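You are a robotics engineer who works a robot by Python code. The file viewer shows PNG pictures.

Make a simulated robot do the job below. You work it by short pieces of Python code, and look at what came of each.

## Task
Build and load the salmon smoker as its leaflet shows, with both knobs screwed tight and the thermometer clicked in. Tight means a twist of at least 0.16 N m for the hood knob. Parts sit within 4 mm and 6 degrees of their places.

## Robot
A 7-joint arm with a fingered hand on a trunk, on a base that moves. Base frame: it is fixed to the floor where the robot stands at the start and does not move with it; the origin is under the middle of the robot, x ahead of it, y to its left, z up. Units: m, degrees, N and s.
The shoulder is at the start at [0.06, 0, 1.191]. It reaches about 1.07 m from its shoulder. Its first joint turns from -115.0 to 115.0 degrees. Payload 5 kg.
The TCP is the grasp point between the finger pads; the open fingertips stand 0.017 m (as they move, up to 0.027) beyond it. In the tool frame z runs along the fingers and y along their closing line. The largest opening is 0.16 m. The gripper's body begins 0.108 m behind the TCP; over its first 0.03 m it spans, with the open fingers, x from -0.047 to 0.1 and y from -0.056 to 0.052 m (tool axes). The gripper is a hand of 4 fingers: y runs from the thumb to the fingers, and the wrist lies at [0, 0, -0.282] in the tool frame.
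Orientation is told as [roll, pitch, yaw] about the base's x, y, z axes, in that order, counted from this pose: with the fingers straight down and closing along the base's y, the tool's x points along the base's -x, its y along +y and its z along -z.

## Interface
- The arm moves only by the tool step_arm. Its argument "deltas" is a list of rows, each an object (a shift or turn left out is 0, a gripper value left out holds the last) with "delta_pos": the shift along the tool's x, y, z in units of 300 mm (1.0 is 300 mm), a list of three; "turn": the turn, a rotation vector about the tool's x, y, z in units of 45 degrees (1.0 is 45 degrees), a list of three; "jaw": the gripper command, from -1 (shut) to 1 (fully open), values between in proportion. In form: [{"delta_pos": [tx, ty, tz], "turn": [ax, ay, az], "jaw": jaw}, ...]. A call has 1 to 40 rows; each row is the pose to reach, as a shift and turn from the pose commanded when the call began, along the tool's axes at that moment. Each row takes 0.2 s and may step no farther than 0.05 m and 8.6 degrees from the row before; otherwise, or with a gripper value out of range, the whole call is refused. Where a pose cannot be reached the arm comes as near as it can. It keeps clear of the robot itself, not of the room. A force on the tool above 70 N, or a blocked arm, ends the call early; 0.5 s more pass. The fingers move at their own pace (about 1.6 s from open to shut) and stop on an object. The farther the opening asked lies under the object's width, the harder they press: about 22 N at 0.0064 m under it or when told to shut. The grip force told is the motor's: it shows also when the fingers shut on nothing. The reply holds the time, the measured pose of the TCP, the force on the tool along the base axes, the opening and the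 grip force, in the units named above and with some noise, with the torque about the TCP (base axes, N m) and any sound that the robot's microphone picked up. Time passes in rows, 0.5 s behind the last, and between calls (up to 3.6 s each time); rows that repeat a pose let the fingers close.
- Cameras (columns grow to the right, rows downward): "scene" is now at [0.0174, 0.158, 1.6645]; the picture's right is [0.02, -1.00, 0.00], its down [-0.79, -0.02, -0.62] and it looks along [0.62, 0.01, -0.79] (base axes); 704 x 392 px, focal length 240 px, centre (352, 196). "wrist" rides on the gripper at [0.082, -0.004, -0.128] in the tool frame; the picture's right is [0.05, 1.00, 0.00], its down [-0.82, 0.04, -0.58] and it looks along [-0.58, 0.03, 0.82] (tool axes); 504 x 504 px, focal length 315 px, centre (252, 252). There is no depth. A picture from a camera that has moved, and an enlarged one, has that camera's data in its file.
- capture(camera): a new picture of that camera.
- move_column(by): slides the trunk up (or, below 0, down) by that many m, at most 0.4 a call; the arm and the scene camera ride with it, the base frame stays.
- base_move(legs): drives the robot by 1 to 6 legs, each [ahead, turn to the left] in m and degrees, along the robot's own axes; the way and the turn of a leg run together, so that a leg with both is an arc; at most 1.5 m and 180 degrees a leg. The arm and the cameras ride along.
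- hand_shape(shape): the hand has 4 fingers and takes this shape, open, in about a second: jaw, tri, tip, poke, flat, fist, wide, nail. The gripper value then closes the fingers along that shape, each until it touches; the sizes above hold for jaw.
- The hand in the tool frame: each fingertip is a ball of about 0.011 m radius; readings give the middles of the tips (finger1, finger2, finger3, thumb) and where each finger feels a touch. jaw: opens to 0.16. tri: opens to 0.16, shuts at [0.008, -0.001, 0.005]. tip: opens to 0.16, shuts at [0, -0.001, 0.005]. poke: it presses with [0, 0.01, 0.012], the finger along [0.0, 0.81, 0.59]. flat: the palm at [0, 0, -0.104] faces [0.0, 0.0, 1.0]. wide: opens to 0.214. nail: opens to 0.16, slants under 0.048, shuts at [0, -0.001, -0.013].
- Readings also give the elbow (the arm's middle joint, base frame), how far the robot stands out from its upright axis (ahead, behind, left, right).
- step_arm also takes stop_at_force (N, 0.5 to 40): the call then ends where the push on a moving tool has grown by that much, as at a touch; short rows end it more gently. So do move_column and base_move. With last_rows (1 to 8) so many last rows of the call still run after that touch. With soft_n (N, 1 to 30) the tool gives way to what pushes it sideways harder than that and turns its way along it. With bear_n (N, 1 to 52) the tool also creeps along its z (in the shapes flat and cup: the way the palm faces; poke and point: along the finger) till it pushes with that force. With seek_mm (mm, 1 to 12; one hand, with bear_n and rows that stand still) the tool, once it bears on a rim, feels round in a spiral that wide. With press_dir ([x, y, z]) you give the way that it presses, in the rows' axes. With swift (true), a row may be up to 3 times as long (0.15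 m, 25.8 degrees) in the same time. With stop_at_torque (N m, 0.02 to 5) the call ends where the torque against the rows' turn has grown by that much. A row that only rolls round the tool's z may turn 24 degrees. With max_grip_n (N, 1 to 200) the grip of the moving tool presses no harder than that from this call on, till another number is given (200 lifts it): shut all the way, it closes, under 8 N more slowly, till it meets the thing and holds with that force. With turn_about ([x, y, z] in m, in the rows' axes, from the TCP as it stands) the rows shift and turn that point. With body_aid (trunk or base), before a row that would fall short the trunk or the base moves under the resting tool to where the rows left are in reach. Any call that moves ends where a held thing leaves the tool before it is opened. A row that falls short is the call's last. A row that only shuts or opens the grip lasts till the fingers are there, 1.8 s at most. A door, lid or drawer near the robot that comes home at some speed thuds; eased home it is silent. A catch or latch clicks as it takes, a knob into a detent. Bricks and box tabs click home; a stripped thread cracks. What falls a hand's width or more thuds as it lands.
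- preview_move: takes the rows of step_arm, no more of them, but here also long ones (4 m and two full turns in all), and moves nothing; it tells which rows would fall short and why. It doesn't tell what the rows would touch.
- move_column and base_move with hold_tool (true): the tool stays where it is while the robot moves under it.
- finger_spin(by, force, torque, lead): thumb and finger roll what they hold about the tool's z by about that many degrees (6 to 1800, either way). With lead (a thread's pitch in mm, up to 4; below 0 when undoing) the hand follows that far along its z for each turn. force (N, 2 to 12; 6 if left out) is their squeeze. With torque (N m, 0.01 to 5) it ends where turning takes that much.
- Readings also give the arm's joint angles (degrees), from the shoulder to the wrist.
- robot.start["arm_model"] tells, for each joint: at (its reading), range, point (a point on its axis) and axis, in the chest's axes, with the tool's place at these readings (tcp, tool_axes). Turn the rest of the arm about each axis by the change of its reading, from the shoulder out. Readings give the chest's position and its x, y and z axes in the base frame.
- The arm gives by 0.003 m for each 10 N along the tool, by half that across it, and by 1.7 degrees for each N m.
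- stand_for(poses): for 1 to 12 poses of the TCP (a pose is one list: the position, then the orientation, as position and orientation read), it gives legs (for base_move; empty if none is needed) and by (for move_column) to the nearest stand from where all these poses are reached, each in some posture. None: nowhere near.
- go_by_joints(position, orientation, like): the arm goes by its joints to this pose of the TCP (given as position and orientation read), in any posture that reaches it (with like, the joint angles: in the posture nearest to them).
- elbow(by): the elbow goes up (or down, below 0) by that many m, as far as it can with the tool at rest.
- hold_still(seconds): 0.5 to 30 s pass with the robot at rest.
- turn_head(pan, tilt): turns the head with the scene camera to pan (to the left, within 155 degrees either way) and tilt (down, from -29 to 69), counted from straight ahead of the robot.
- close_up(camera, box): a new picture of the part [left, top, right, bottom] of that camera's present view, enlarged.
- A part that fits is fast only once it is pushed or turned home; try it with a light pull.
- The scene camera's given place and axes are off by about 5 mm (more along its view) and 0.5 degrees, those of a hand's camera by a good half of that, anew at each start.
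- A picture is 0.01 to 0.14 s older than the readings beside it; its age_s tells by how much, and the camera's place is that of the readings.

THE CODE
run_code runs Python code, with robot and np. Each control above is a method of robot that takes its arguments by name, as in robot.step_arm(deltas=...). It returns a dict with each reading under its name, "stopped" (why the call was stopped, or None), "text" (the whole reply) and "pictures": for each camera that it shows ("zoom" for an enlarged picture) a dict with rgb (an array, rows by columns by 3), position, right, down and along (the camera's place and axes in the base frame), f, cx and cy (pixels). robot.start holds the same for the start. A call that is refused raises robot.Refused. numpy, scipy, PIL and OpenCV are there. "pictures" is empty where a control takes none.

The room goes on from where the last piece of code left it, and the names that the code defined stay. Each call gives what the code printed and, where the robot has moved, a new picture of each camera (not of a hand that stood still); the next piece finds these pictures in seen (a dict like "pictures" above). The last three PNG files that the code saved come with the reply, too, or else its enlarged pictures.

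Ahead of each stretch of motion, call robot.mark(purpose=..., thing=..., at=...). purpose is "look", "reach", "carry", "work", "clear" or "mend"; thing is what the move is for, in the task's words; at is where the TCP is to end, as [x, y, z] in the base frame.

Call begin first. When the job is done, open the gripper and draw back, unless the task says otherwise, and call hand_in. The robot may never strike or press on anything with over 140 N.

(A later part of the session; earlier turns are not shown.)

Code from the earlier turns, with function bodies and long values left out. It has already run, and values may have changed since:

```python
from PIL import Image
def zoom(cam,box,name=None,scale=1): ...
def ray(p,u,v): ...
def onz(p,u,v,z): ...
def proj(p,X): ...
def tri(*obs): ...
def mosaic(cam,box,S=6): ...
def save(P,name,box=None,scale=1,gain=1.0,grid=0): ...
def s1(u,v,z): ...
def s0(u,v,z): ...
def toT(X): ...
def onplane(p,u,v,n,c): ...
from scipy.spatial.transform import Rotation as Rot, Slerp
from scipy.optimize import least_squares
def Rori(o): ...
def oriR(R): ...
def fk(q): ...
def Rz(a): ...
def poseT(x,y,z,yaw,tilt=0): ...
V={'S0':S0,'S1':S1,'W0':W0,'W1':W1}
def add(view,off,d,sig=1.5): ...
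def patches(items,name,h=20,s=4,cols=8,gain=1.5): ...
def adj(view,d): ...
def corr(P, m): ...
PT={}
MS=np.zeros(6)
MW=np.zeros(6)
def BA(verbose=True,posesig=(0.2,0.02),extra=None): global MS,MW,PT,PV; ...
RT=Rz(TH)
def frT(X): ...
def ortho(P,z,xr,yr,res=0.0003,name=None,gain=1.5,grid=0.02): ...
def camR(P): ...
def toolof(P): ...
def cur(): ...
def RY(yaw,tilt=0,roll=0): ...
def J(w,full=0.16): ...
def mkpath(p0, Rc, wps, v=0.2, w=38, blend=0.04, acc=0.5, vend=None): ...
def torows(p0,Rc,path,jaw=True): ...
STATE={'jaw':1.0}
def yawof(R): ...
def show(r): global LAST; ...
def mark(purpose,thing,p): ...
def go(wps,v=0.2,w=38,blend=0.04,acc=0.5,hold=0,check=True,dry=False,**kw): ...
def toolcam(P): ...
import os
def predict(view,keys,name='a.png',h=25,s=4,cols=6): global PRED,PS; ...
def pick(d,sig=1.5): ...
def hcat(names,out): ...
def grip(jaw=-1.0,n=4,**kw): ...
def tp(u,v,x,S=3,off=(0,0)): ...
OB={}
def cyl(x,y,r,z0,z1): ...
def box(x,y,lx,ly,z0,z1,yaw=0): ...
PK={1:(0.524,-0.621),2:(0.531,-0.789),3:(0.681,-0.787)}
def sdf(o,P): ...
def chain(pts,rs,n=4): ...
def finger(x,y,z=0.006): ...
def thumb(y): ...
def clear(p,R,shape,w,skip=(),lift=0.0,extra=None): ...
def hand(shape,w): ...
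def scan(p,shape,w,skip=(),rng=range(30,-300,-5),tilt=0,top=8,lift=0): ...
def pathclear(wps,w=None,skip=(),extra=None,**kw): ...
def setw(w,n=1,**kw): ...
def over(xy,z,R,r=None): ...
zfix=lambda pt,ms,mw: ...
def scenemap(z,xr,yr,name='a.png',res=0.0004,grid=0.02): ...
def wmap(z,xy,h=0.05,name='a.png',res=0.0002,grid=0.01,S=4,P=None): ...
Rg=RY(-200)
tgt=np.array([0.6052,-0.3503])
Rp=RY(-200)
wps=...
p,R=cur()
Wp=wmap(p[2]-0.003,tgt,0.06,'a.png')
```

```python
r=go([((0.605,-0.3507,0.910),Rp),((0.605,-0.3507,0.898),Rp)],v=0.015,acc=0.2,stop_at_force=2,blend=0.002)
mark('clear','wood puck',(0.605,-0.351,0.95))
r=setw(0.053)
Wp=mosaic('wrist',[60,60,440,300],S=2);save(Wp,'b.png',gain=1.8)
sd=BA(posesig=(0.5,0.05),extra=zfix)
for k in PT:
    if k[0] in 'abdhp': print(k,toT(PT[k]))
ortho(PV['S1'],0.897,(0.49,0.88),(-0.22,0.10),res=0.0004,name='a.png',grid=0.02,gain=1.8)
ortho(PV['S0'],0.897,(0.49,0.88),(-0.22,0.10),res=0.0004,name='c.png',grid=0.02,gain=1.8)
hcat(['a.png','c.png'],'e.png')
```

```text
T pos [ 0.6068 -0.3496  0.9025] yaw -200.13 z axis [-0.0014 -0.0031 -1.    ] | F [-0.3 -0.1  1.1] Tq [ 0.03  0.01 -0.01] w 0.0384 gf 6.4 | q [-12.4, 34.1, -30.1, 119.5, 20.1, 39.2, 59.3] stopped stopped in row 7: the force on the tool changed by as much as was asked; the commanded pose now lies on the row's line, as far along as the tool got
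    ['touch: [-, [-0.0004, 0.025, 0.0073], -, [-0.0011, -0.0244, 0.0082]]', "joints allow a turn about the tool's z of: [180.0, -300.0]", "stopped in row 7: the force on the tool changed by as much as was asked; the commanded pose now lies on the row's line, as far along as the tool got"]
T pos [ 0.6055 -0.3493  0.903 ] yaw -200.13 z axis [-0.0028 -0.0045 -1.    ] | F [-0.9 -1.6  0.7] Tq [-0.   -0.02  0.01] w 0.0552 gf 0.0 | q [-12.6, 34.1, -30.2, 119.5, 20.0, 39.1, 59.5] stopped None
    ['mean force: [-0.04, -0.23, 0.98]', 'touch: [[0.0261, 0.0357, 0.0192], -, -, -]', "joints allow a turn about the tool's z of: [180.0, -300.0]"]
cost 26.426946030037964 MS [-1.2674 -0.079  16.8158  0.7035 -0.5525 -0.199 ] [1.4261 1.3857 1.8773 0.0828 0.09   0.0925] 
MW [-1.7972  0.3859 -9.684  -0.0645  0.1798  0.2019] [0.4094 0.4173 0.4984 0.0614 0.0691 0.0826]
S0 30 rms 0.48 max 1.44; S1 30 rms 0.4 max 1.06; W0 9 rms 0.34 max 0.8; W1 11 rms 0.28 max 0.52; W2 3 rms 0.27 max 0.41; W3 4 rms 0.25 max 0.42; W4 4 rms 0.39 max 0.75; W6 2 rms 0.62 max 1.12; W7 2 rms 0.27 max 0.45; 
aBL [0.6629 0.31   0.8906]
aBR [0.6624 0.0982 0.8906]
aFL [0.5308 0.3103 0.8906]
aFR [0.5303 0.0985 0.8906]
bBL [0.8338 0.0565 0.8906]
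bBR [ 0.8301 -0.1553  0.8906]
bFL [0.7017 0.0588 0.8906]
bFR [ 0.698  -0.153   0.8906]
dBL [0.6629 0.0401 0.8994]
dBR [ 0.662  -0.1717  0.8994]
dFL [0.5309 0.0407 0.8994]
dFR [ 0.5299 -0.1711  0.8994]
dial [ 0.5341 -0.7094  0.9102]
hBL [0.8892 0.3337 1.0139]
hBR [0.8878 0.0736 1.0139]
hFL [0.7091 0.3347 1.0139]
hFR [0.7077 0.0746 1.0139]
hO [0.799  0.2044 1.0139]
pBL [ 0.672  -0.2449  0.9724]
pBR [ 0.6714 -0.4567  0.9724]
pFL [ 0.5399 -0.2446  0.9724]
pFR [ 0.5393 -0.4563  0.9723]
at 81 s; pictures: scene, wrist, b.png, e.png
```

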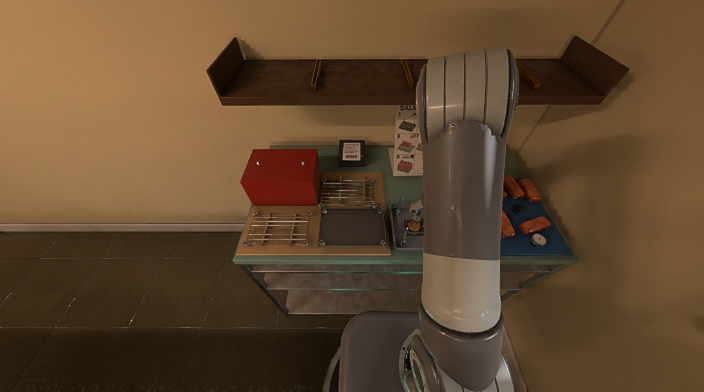

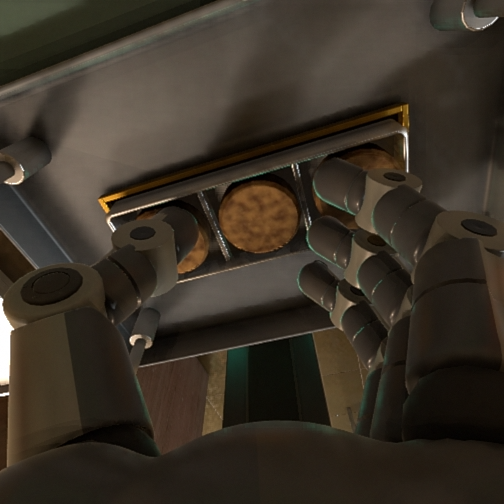

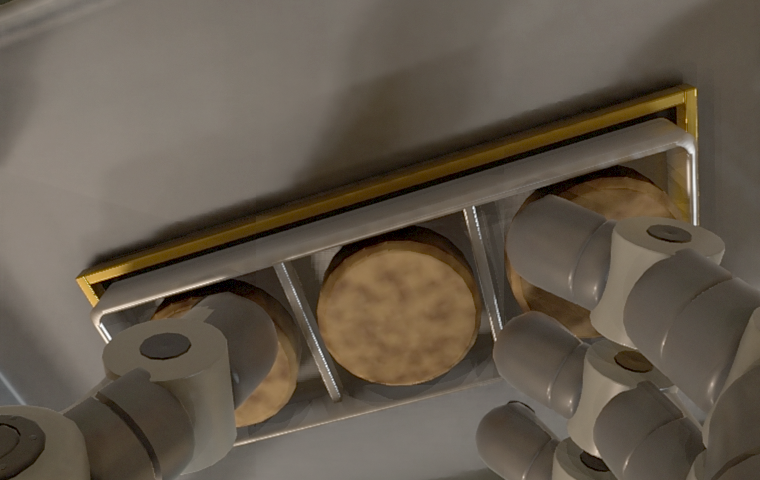

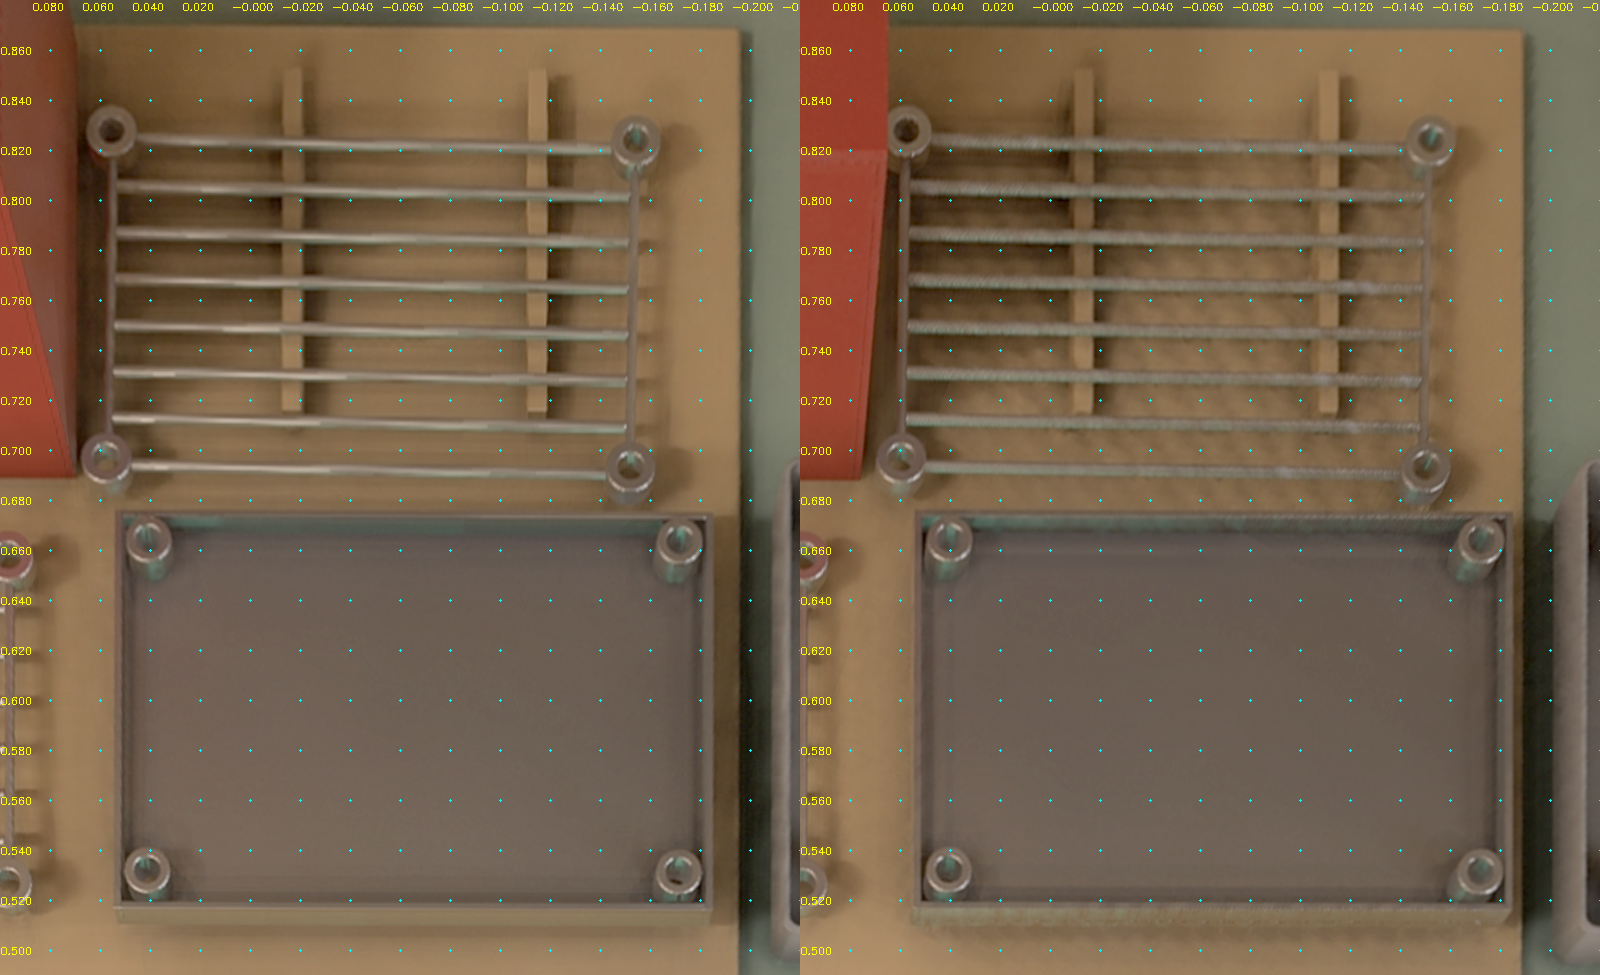

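```python
def cen(c): return toT(np.mean([PT[c+k] for k in('FL','FR','BR','BL')],0))
def yw(c):
    d=toT(PT[c+'FL']-PT[c+'FR']+PT[c+'BL']-PT[c+'BR']);return np.degrees(np.arctan2(d[1],d[0]))-90
for c in 'pdabh': print(c,cen(c),yw(c))
DC=cen('d');p,R=cur();Rg=RY(-90+yw('d'))
wps=[((p[0],p[1],0.95),RY(-190)),((0.604,-0.32,1.01),RY(-160)),((0.598,-0.13,1.01),RY(-100)),((DC[0],DC[1],0.98),Rg),((DC[0],DC[1],0.95),Rg)]
print(pathclear(wps))
mark('reach','drip plate',(DC[0],DC[1],0.895))
r=go(wps,w=42)
r=robot.hand_shape(shape='wide');STATE['jaw']=1.0;STATE['shape']='jaw';show(r);print(r['fingertips'])
W8=mosaic('wrist',[0,0,504,440],S=4);V['W8']=W8;save(W8,'b.png',gain=1.7,scale=0.6)
```

```text
p [ 0.6056 -0.3506  0.9723] -0.16182767976542323
d [ 0.5964 -0.0655  0.8994] -0.2660102505023332
a [0.5966 0.2043 0.8906] -0.13469255051387563
b [ 0.7659 -0.0482  0.8906] -1.0012624577377949
h [0.7985 0.2041 1.0139] -0.31131193051759
(0.0256, 'pBL', array([ 0.601, -0.24 ,  1.01 ]))
T pos [ 0.5963 -0.0659  0.9493] yaw -90.09 z axis [ 0.0033 -0.0018 -1.    ] | F [-0.1 -1.  -1. ] Tq [ 0.03 -0.02  0.02] w 0.0539 gf 0.0 | q [-27.2, 25.0, -5.7, 118.7, -7.0, 42.2, 6.5] stopped None
    ["joints allow a turn about the tool's z of: [260.0, -220.0]"]
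T pos [ 0.5964 -0.066   0.9496] yaw -90.12 z axis [ 0.0048 -0.0009 -1.    ] | F [ 0.4  0.  -0.9] Tq [0.01 0.01 0.01] w 0.1781 gf 0.0 | q [-27.2, 24.9, -5.7, 118.8, -7.0, 42.1, 6.5] stopped None
[[0.0299, 0.1132, -0.0076], [0.0001, 0.1136, -0.0092], [-0.03, 0.1118, -0.0078], [-0.0003, -0.1165, -0.0115]]
at 86 s; pictures: scene, wrist, b.png
```

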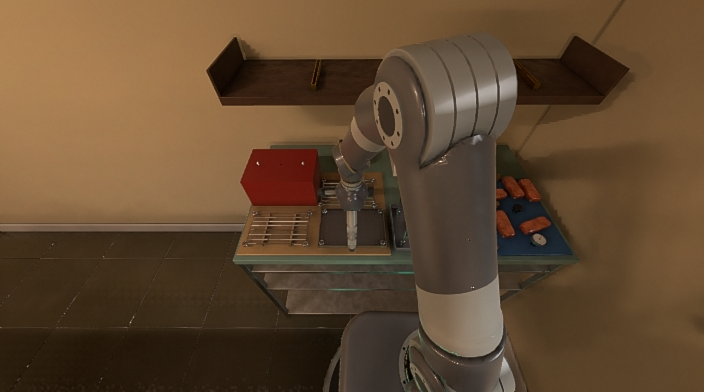

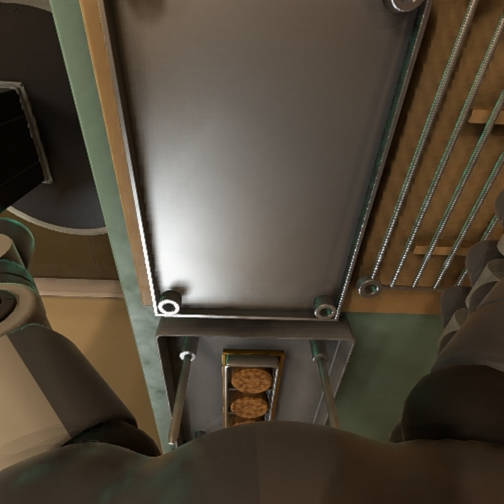

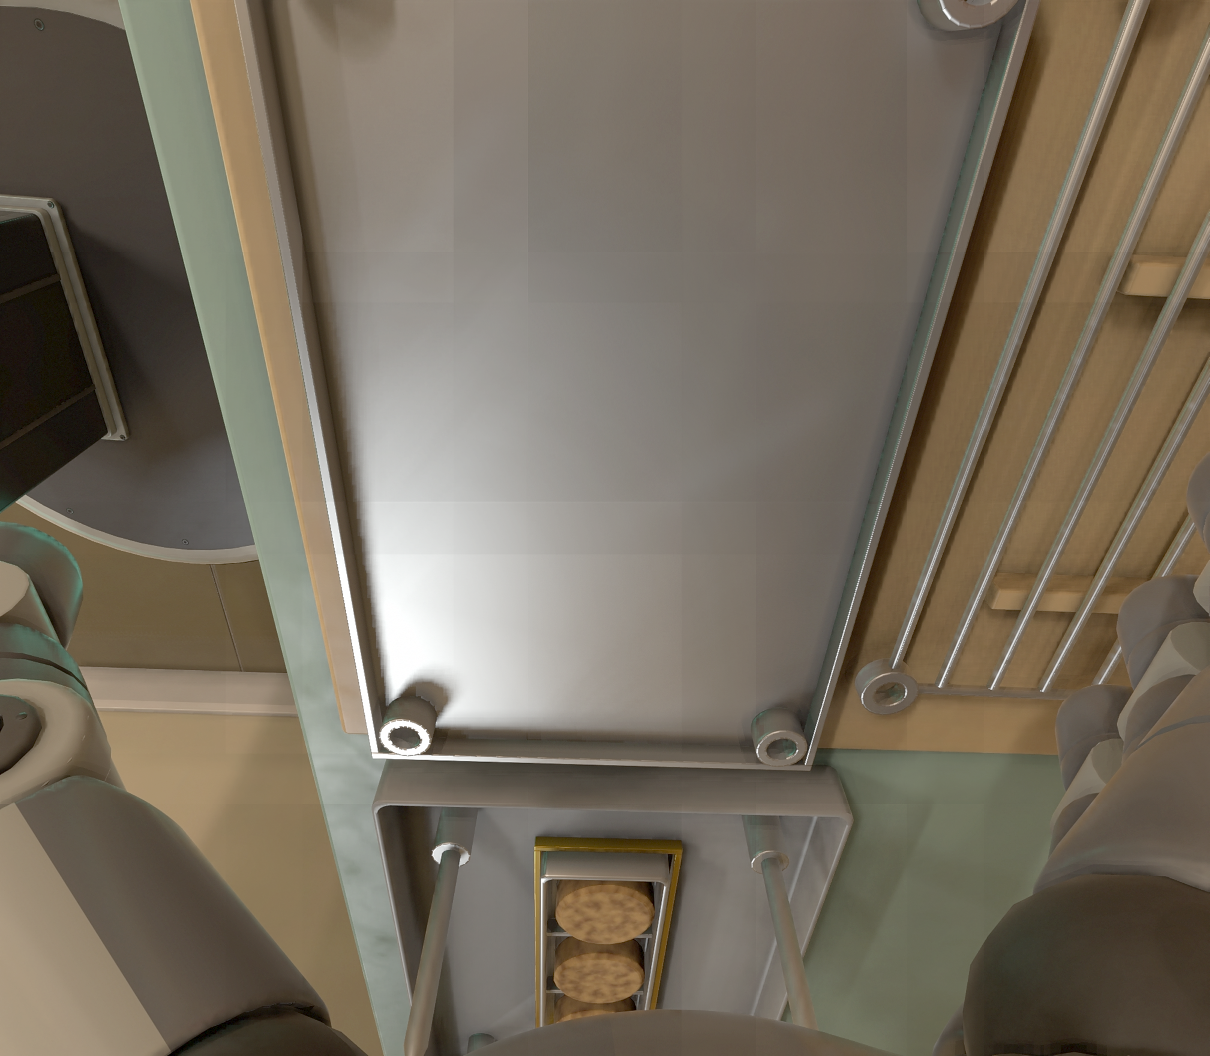

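```python
predict('W8',['dFR','dBR','bFR','fFL','fBL'],h=50,s=2,cols=5,name='c.png')
r=go([((DC[0],DC[1],0.922),Rg,J(0.167,0.214))],v=0.05,acc=0.3,hold=1);print(r['fingertips'])
W9=wmap(0.897,(0.615,-0.0655),(0.115,0.135),res=0.00025,name='a.png');V['W9']=W9
```

```text
T pos [ 0.5971 -0.0659  0.9242] yaw -90.25 z axis [ 0.005  -0.0019 -1.    ] | F [-0.4 -0.1  0.4] Tq [-0.01 -0.01 -0.01] w 0.173 gf 3.7 | q [-26.8, 28.2, -5.2, 118.9, -5.4, 38.2, 7.2] stopped None
    ["joints allow a turn about the tool's z of: [260.0, -220.0]"]
[[0.0301, 0.0936, 0.0036], [0.0, 0.0938, 0.0039], [-0.0291, 0.0944, 0.004], [-0.0002, -0.0958, 0.0037]]
at 88 s; pictures: scene, wrist, c.png, a.png
```

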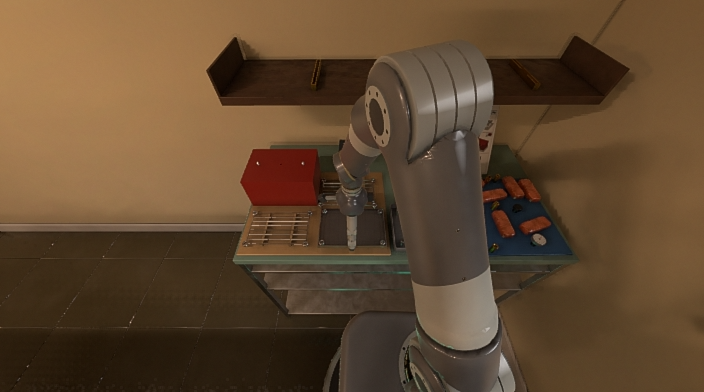

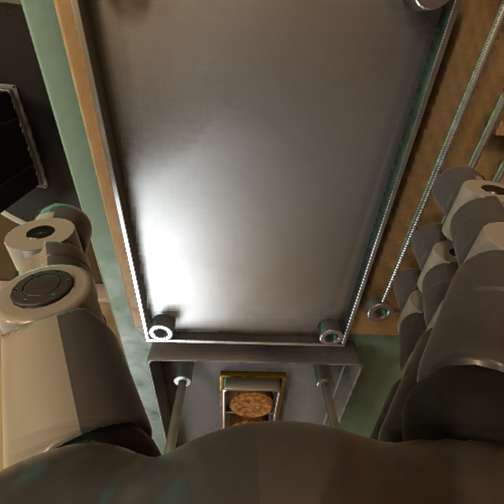

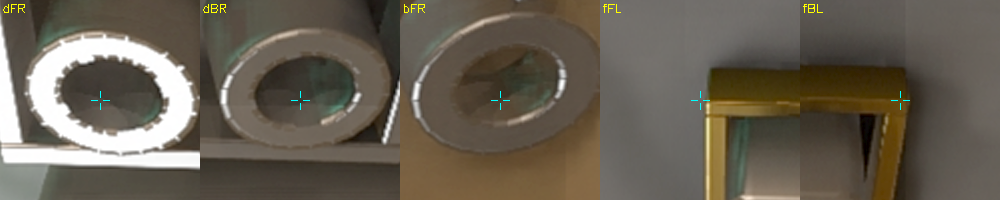

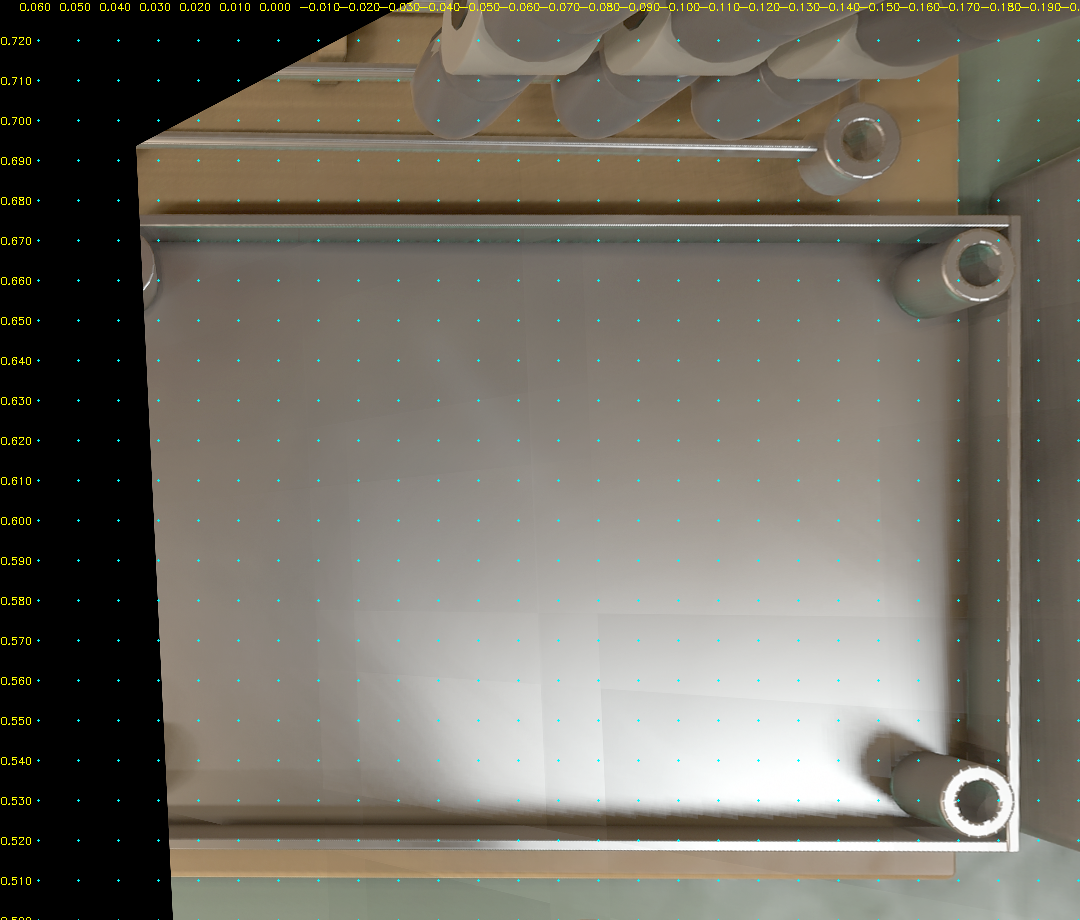

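```python
pick({'dFR':(111,93),'dBR':(306,89),'bFR':(506,84),'fFL':(707,101),'fBL':(908,100)},sig=2)
C=corr(W8,MW)
for k,uv in (('pFL',(451,853)),('pBL',(769,860))):
    X=toT(PT[k]);print(k,'collar',toT(onplane(C,uv[0]/.6,uv[1]/.6,RT[:,1],X[1])))
r=go([((0.5968,-0.0658,0.908),Rg,J(0.163,0.214)),((0.5968,-0.0658,0.8965),Rg,J(0.163,0.214))],v=0.025,acc=0.3,blend=0.003,stop_at_force=4);print(r['fingertips'])
r=grip(-1.0,n=2,max_grip_n=16)
```

```text
pFL collar [ 0.5406 -0.2446  0.8911]
pBL collar [ 0.6726 -0.2449  0.8905]
T pos [ 0.5956 -0.0631  0.897 ] yaw -90.33 z axis [-0.0002  0.0055 -1.    ] | F [-0.8  0.1 -0.2] Tq [-0.01 -0.01 -0.02] w 0.1654 gf 0.0 | q [-26.0, 31.6, -4.3, 118.8, -3.6, 34.5, 7.5] stopped None
    ["joints allow a turn about the tool's z of: [250.0, -220.0]"]
[[0.0298, 0.0929, 0.0046], [-0.0006, 0.0926, 0.0056], [-0.0295, 0.0919, 0.0056], [0.0003, -0.0944, 0.0033]]
T pos [ 0.5958 -0.0638  0.8975] yaw -90.35 z axis [-0.0032  0.0038 -1.    ] | F [-0.7 -0.2  0.9] Tq [ 0.02  0.11 -0.03] w 0.1554 gf 15.6 | q [-26.0, 31.6, -4.3, 118.6, -3.6, 34.9, 7.4] stopped None
    ['mean force: [0.29, 0.15, 0.21]', 'touch: [[0.0298, 0.0806, 0.0038], [-0.0005, 0.0802, 0.0029], [-0.0302, 0.0803, 0.0033], [-0.0005, -0.08, 0.0032]]', "joints allow a turn about the tool's z of: [250.0, -220.0]"]
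[[0.0305, 0.0879, 0.0062], [0.0002, 0.0878, 0.006], [-0.0299, 0.0888, 0.0067], [-0.0002, -0.0905, 0.0044]]
at 91 s; pictures: scene, wrist
```

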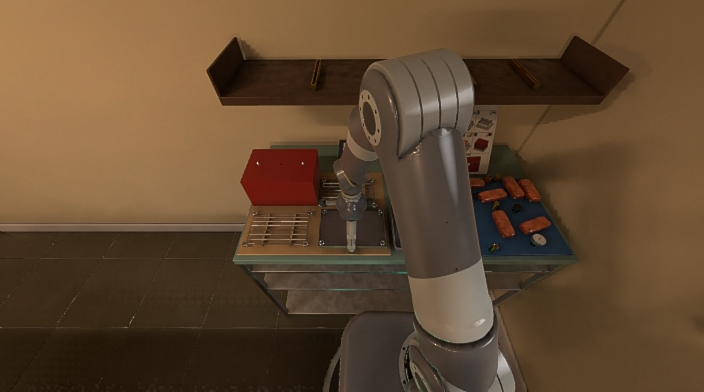

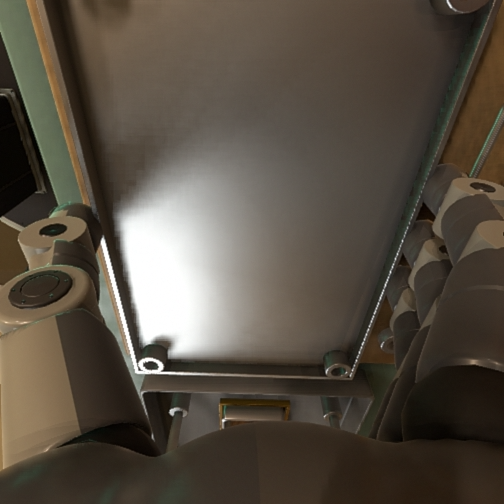

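```python
PC=cen('p');p,R=cur();Rp=RY(-90+yw('p'))
mark('carry','drip plate',(PC[0],PC[1],0.904))
r=go([((p[0],p[1],0.94),R),((0.598,-0.075,1.005),Rp),((PC[0],PC[1]+0.04,1.005),Rp),((PC[0]+0.0005,PC[1]+0.0015,0.994),Rp)],v=0.16,blend=0.03)
p,R=cur()
Wp=wmap(p[2]+0.002,PC,(0.115,0.135),res=0.00025,name='a.png')
Sx=mosaic('scene',[370,170,487,235]);save(Sx,'b.png',gain=1.7,scale=2)
```

```text
T pos [ 0.608  -0.3496  0.9916] yaw -90.15 z axis [-0.0024  0.0017 -1.    ] | F [ 0.  -0.4 -3.9] Tq [ 0.01  0.01 -0.01] w 0.1554 gf 15.9 | q [2.7, 20.8, -12.5, 117.7, -6.3, 49.4, -33.7] stopped None
    ['touch: [[0.0301, 0.0804, 0.0038], [0.0005, 0.0797, 0.0036], [-0.0299, 0.0797, 0.0028], [-0.0007, -0.0799, 0.0052]]', "joints allow a turn about the tool's z of: [320.0, -180.0]"]
at 94 s; pictures: scene, wrist, a.png, b.png
```

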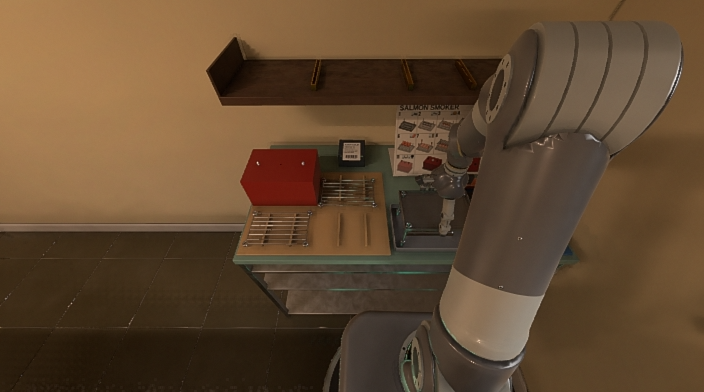

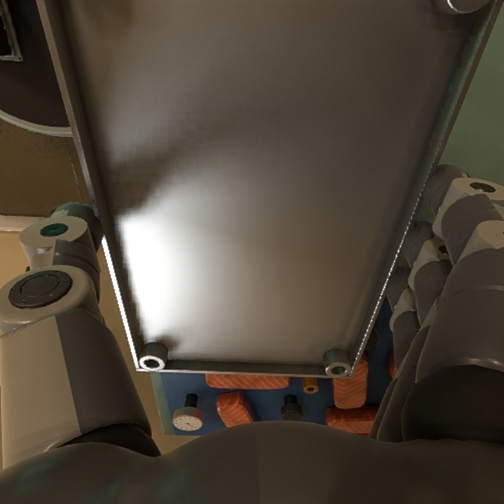

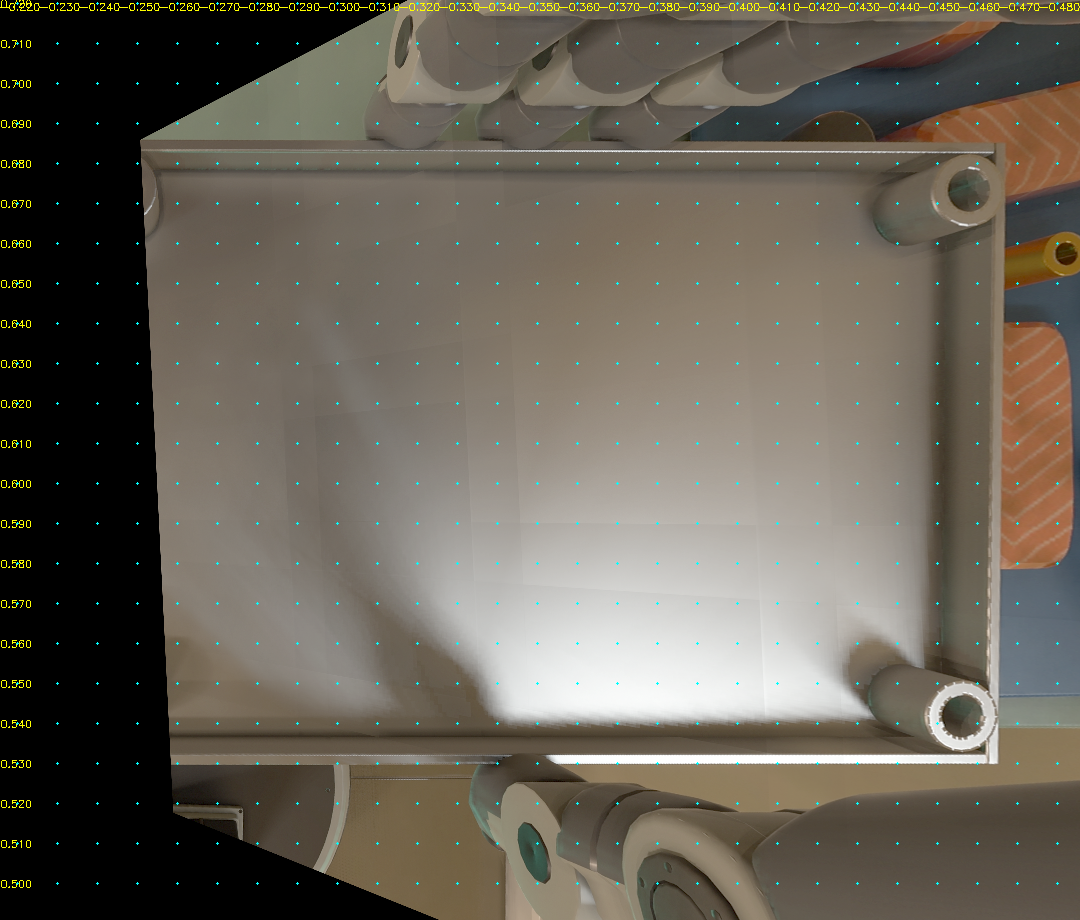

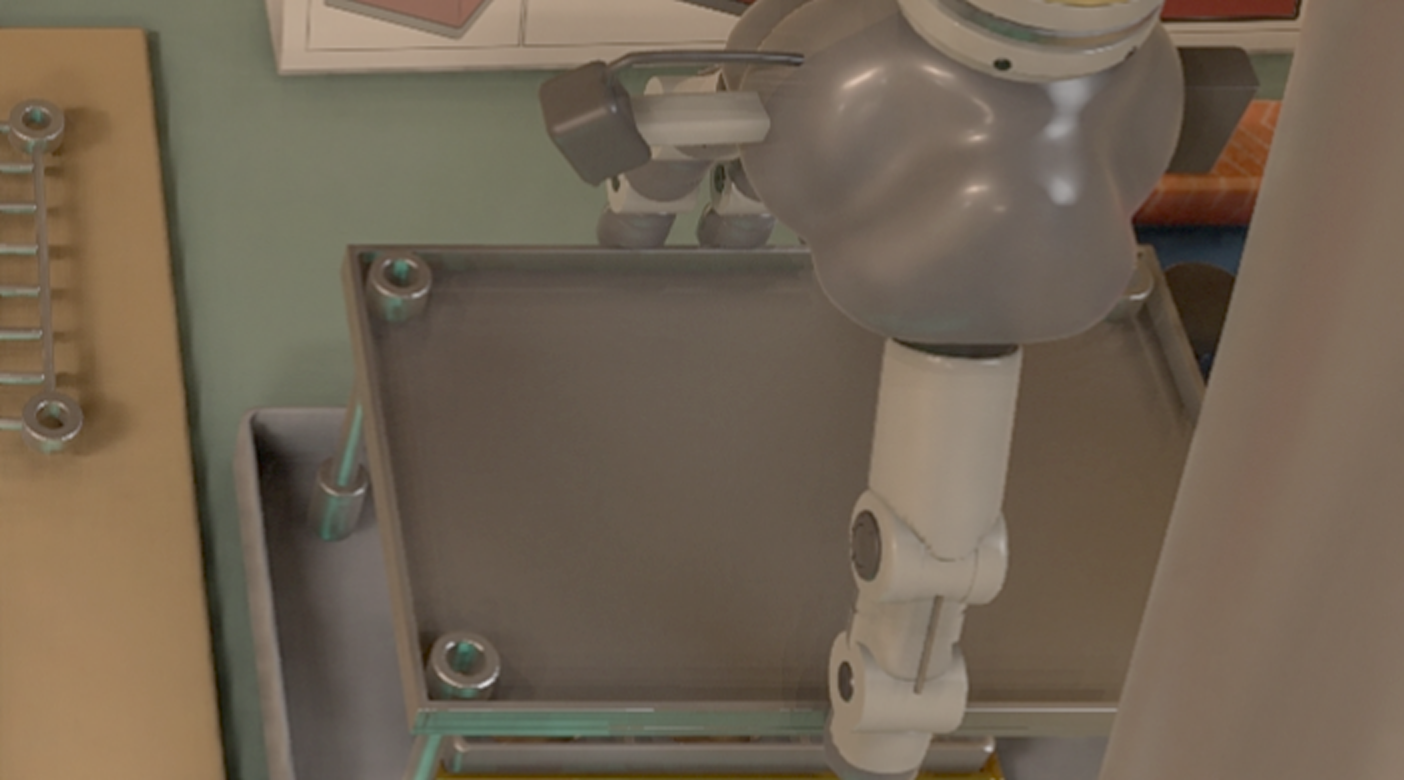

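```python
LOC={'FL':(-0.06605,0.1059,0),'FR':(-0.06605,-0.1059,0),'BR':(0.06605,-0.1059,0),'BL':(0.06605,0.1059,0)}
def ringviews(c,yaw,cams,name='c.png'):
    global RV;RV=[];items=[]
    for lab,C,keys,h in cams:
        for k in keys:
            uv=proj(C,frT(np.array(c)+Rz(yaw)@np.array(LOC[k])));RV.append((C,k,uv,h))
    tiles=[]
    for C,k,uv,h in RV:
        patches([(k,C,*uv)],'t.png',h=h,s=120//h,cols=1,gain=1.6);tiles.append(np.array(Image.open('t.png')))
    os.remove('t.png');Image.fromarray(np.hstack(tiles)).save(name)
def ringfit(pk,c,yaw,tiltsig=1.0):
    obs=[]
    for i,(C,k,uv,h) in enumerate(RV):
        if pk[i] is None: continue
        s=120//h;obs.append((C,k,uv+(np.array(pk[i])-(240*i+120,120))/s))
    def f(x):
        R=Rot.from_euler('xyz',x[3:],degrees=True).as_matrix();res=[]
        for C,k,uv in obs:
            X=frT(x[:3]*1e-3+R@np.array(LOC[k]));d=(X-C['position'])@C['along']
            res+=list((proj(C,X)-uv)*d/C['f']*1e3/(0.25 if d<0.5 else 0.6))
        return np.r_[res,x[3:5]/tiltsig]
    s=least_squares(f,np.r_[np.array(c)*1e3,0,0,yaw]);print('pose',s.x.round(2),'res',s.fun.round(1))
    R=Rot.from_euler('xyz',s.x[3:],degrees=True).as_matrix()
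    for k in LOC: print(k,((s.x[:3]*1e-3+R@np.array(LOC[k])-toT(PT['p'+k]))*1e3).round(1),end=' ')
    print();return s.x[:3]*1e-3,R
c0=(0.6075,-0.351,p[2]+0.002)
ringviews(c0,-0.15,[('w',corr(Wp,MW),['FR','BR'],60),('s',corr(Sx,MS),['FL','BL'],24)])
```

```text
at 94 s; pictures: c.png
```

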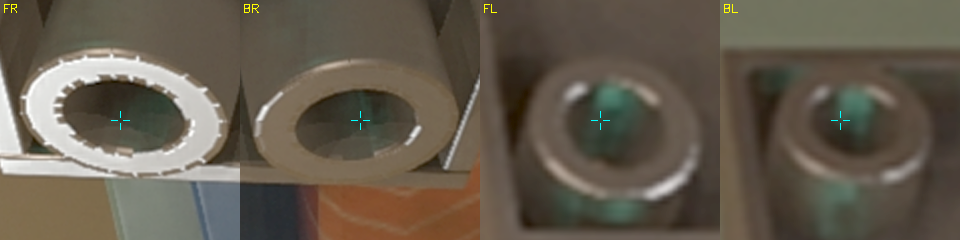

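```python
c,Ro=ringfit([(123,113),(355,123),(613,128),(853,123)],c0,-0.15)
# check the head camera against fixed things in the same picture
C=corr(Sx,MS);print(proj(C,PT['bFR'])*2,proj(C,PT['bBR'])*2,proj(C,frT([0.672,-0.2449,0.891]))*2)
```

```text
pose [ 607.07 -352.2   993.07    0.23   -0.5    -0.05] res [ 0.4  0.2 -0.4  0.  -0.2  0.1 -0.5 -0.2  0.2 -0.5]
FL [ 1.2 -1.7 20.6] FR [ 1.6 -1.7 19.8] BR [ 1.7 -1.4 20.9] BL [ 1.2 -1.4 21.7] 
[ 53.1459 417.0663] [ 37.7831 119.4517] [343.7372 480.1671]
at 94 s; pictures: none, as the robot has not moved
```

```python
p,R=cur();t=p+[-0.0014,0.0015,0]
r=go([((t[0],t[1],0.988),R),((t[0],t[1],0.972),R)],v=0.012,acc=0.2,blend=0.001,stop_at_force=4)
if not r['stopped']:
    r=go([((t[0],t[1],0.899),R)],v=0.025,acc=0.2,stop_at_force=5)
```

```text
T pos [ 0.6051 -0.3487  0.9728] yaw -90.28 z axis [-0.0027 -0.0014 -1.    ] | F [-0.2  0.3 -3.7] Tq [ 0.    0.   -0.02] w 0.155 gf 15.7 | q [1.3, 22.8, -13.8, 118.7, -3.8, 46.1, -34.0] stopped None
    ['touch: [[0.0302, 0.0789, 0.0038], [-0.0002, 0.0787, 0.0037], [-0.0299, 0.0784, 0.0041], [0.0002, -0.0803, 0.0053]]', "joints allow a turn about the tool's z of: [320.0, -180.0]"]
T pos [ 0.6065 -0.3473  0.9066] yaw -90.11 z axis [-0.0061 -0.0003 -1.    ] | F [ 0.5  0.2 -0.1] Tq [0.03 0.07 0.03] w 0.155 gf 15.9 | q [3.3, 30.5, -11.4, 119.1, 1.4, 36.8, -33.4] stopped stopped in row 16: the force on the tool changed by as much as was asked; the commanded pose now lies on the row's line, as far along as the tool got
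    ['touch: [[0.0298, 0.079, 0.0043], [0.0, 0.0792, 0.0029], [-0.0298, 0.0796, 0.0038], [-0.0002, -0.0812, 0.004]]', "joints allow a turn about the tool's z of: [290.0, -180.0]", "stopped in row 16: the force on the tool changed by as much as was asked; the commanded pose now lies on the row's line, as far along as the tool got"]
at 100 s; pictures: scene, wrist
```

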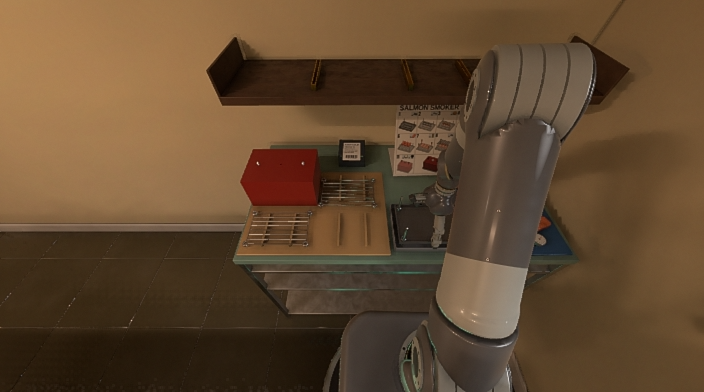

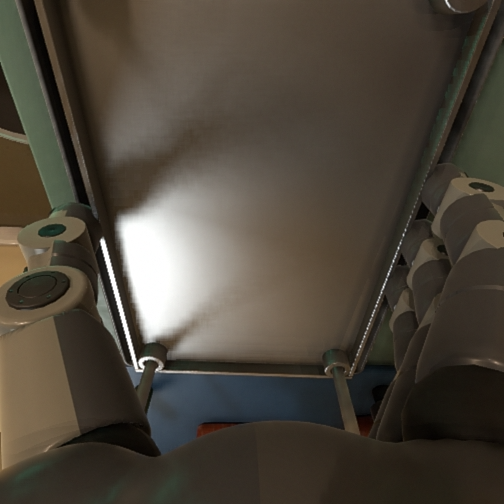

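```python
C=corr(W8,MW);print(toT(onz(C,1128/.6,278/.6,0.885)),toT(onz(C,993/.6,598/.6,0.885)))
STATE['full']=0.214
def pathclear(wps,w=None,skip=(),extra=None,**kw):
    p0,Rc=cur();path=mkpath(p0,Rc,wps,v=0.05,w=15,blend=kw.get('blend',0.04),acc=0.1);best={}
    for i,(p,R,j) in enumerate(path):
        c=clear(p,R,STATE['shape'],w if w is not None else (j+1)*STATE['full']/2,skip=skip,extra=extra)
        if c[0]<best.get(c[1],(9,))[0]: best[c[1]]=(c[0],p.round(3))
    return sorted([(v[0],k,v[1]) for k,v in best.items()],key=lambda a:a[0])[:3]
def setw(w,n=1,**kw):
    j=J(w,STATE['full']);r=robot.step_arm(deltas=[{'jaw':j}]*n,**kw);STATE['jaw']=j;show(r);return r
mark('clear','drip plate',(0.606,-0.348,0.99))
r=setw(0.168)
p,R=cur();BC=cen('b');Rg=RY(-90+yw('b'));g=np.array([BC[0],-0.064])
wps=[((p[0],p[1],0.95),R),((0.61,-0.33,1.01),R),((0.69,-0.13,1.0),Rg,J(0.148,.214)),((0.735,g[1],0.95),Rg),((g[0],g[1],0.915),Rg)]
print(pathclear(wps))
mark('reach','wire rack',(*g,0.890))
r=go(wps);print(r['fingertips'])
Wp=wmap(0.8875,(0.766,-0.05),(0.115,0.135),res=0.00025,name='a.png')
Sx=mosaic('scene',[370,170,487,260]);save(Sx,'b.png',gain=1.7,scale=1.5)
```

```text
[ 0.7239 -0.0152  0.885 ] [ 0.7239 -0.113   0.885 ]
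T pos [ 0.6076 -0.3467  0.9077] yaw -90.33 z axis [-0.0026 -0.0012 -1.    ] | F [-1.1 -0.7  0.5] Tq [-0.    0.01  0.  ] w 0.1655 gf 0.2 | q [3.3, 30.5, -11.4, 119.3, 1.5, 36.5, -33.4] stopped None
    ['mean force: [0.34, 0.15, -0.1]', "joints allow a turn about the tool's z of: [290.0, -180.0]"]
[(0.0067, 'panB', array([ 0.608, -0.347,  0.915])), (0.015, 'shelf', array([ 0.766, -0.064,  0.915])), (0.0184, 'pFL', array([ 0.643, -0.247,  1.006]))]
T pos [ 0.7626 -0.0625  0.9181] yaw -90.91 z axis [ 0.0013  0.0035 -1.    ] | F [-0.2  0.7 -0.3] Tq [-0.01  0.01  0.01] w 0.1484 gf 0.0 | q [-21.5, 46.0, -6.6, 86.1, -8.3, 56.2, -3.3] stopped None
    ["joints allow a turn about the tool's z of: [240.0, -200.0]"]
[[0.0296, 0.0839, 0.0076], [0.0, 0.084, 0.0074], [-0.0302, 0.0837, 0.0069], [-0.0003, -0.0847, 0.0048]]
at 105 s; pictures: scene, wrist, a.png, b.png
```

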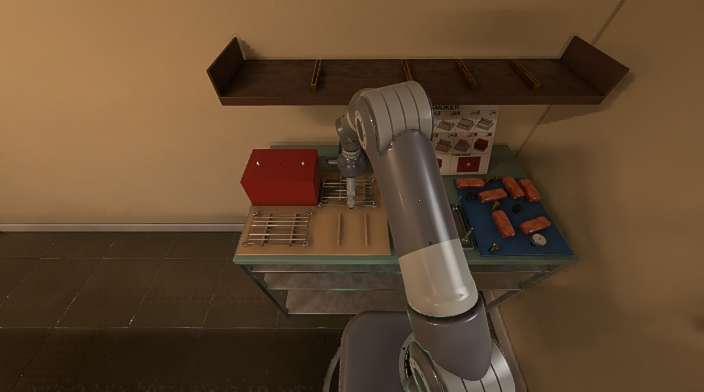

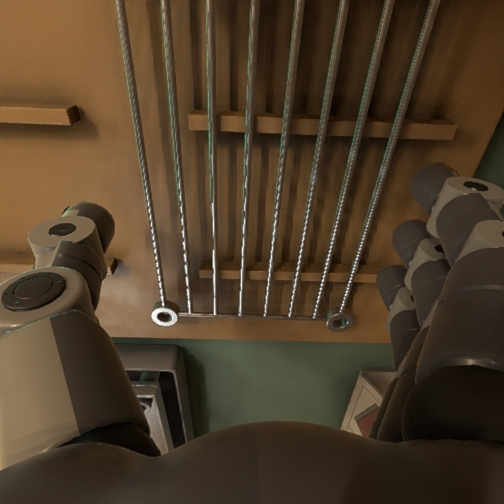

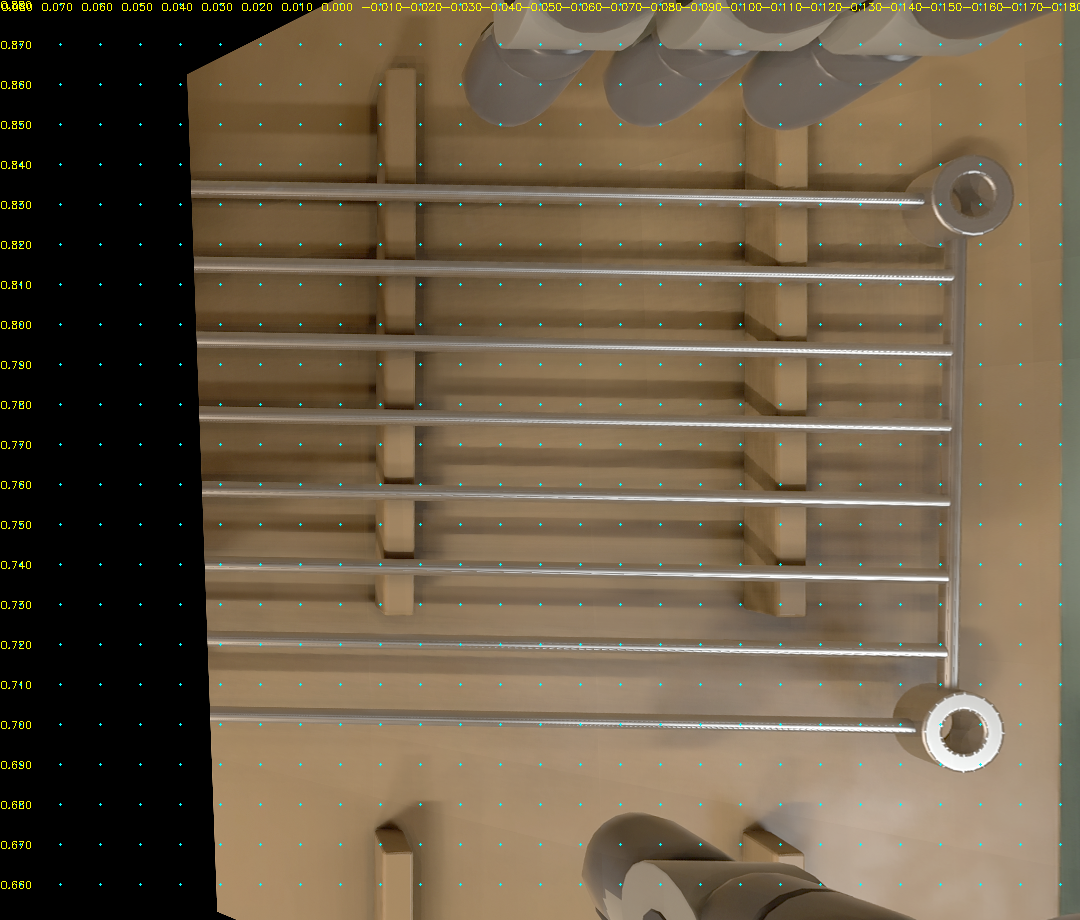

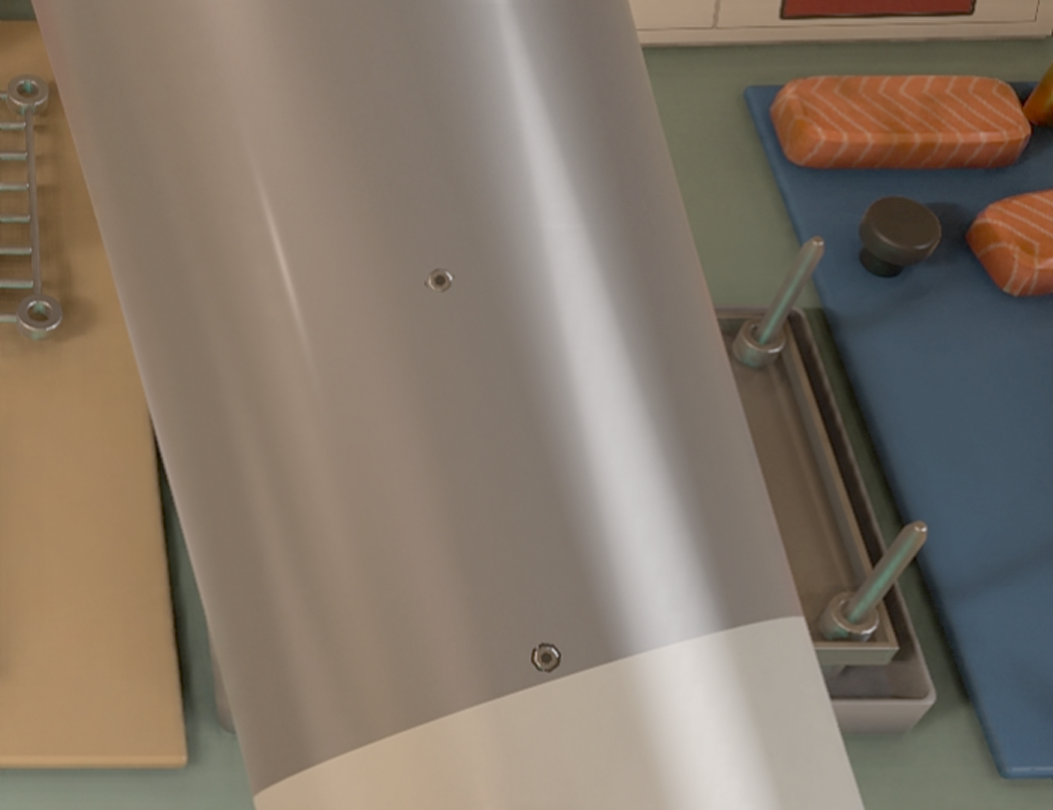

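```python
C=corr(Sx,MS);print(proj(C,PT['pBR'])*1.5,proj(C,PT['pFR'])*1.5,'seen (815,241),(921,526)')
g=np.array([0.767,-0.064])
r=go([((g[0],g[1],0.903),Rg),((g[0],g[1],0.8922),Rg)],v=0.04,acc=0.3,blend=0.004)
r=grip(-1.0,n=2,max_grip_n=12)
```

```text
[818.599  241.4749] [921.307  527.4465] seen (815,241),(921,526)
T pos [ 0.7683 -0.0641  0.889 ] yaw -90.77 z axis [ 0.0024  0.0032 -1.    ] | F [-0.2  0.3 -0.6] Tq [ 0.01  0.01 -0.03] w 0.1484 gf 0.0 | q [-20.9, 49.0, -6.2, 85.1, -7.4, 53.8, -3.1] stopped None
    ["joints allow a turn about the tool's z of: [240.0, -200.0]"]
T pos [ 0.7679 -0.0643  0.8892] yaw -90.80 z axis [ 0.002   0.0036 -1.    ] | F [0.1 0.  0.2] Tq [-0.03  0.02  0.  ] w 0.1322 gf 12.2 | q [-20.9, 48.9, -6.2, 85.2, -7.4, 53.8, -3.1] stopped None
    ['mean force: [0.09, -0.07, -0.04]', 'touch: [[0.0297, 0.0662, 0.0058], [-0.0003, 0.0659, 0.0066], [-0.0294, 0.0666, 0.0056], [0.0003, -0.0702, 0.0064]]', "joints allow a turn about the tool's z of: [240.0, -200.0]"]
[[0.0302, 0.0756, 0.0056], [-0.0001, 0.0749, 0.0069], [-0.0308, 0.0747, 0.0073], [-0.0008, -0.0802, 0.0048]]
at 107 s; pictures: scene, wrist
```

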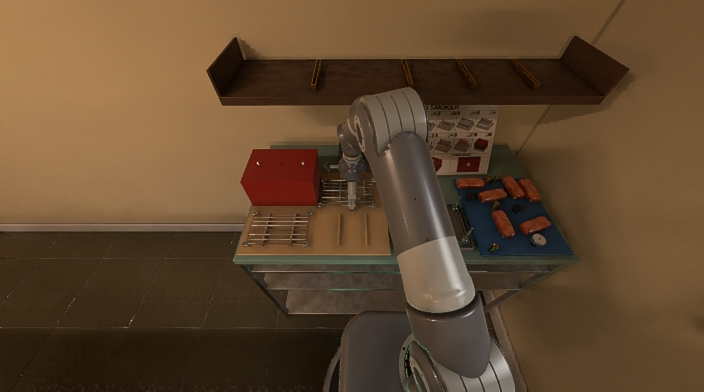

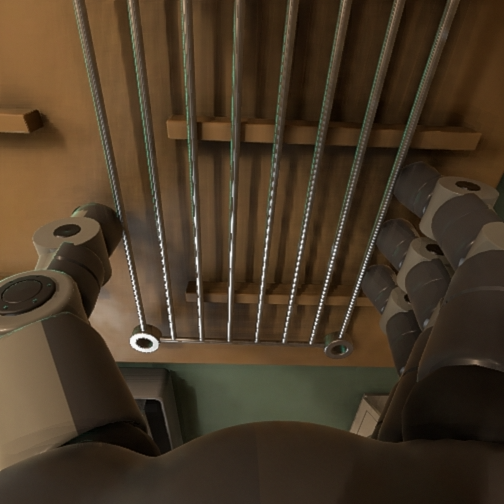

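```python
p,R=cur();Rp=RY(-90+yw('p')+0.2)
mark('carry','wire rack',(PC[0],PC[1]-0.016,0.92))
wps=[((p[0],p[1],0.907),R),((0.72,-0.068,0.93),R),((0.65,-0.09,1.003),Rp),((PC[0]+0.002,-0.33,1.003),Rp),((PC[0]+0.002,PC[1]-0.016,0.992),Rp)]
print(pathclear(wps,w=0.136,blend=0.03))
r=go(wps,v=0.17,blend=0.03,acc=0.6,hold=1)
p,R=cur()
Wp=wmap(p[2]-0.002,PC,(0.115,0.135),res=0.00025,name='a.png')
Sx=mosaic('scene',[370,170,487,235]);save(Sx,'b.png',gain=1.7,scale=1.5)
c0=(p[0]-0.002,p[1]+0.016,p[2]+0.001)
ringviews(c0,-0.15,[('w',corr(Wp,MW),['FR','BR'],60),('s',corr(Sx,MS),['FL','BL'],24)])
```

```text
[(0.0145, 'pFL', array([ 0.623, -0.244,  1.003])), (0.0197, 'pBL', array([ 0.616, -0.283,  1.003])), (0.0218, 'shelf', array([ 0.764, -0.065,  0.905]))]
T pos [ 0.6863 -0.0802  0.9668] yaw -90.20 z axis [ 0.0096  0.006  -0.9999] | F [-0.9  0.9  0.5] Tq [-0.05  0.06 -0.01] w 0.1073 gf 0.0 | q [-22.7, 31.8, -6.8, 103.3, -8.2, 52.0, -2.1] stopped stopped in row 7: the held thing left the tool; the commanded pose is now the measured one
    ["joints allow a turn about the tool's z of: [260.0, -200.0]", 'stopped in row 7: the held thing left the tool; the commanded pose is now the measured one']
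at 113 s; pictures: scene, wrist, a.png, b.png, c.png
```

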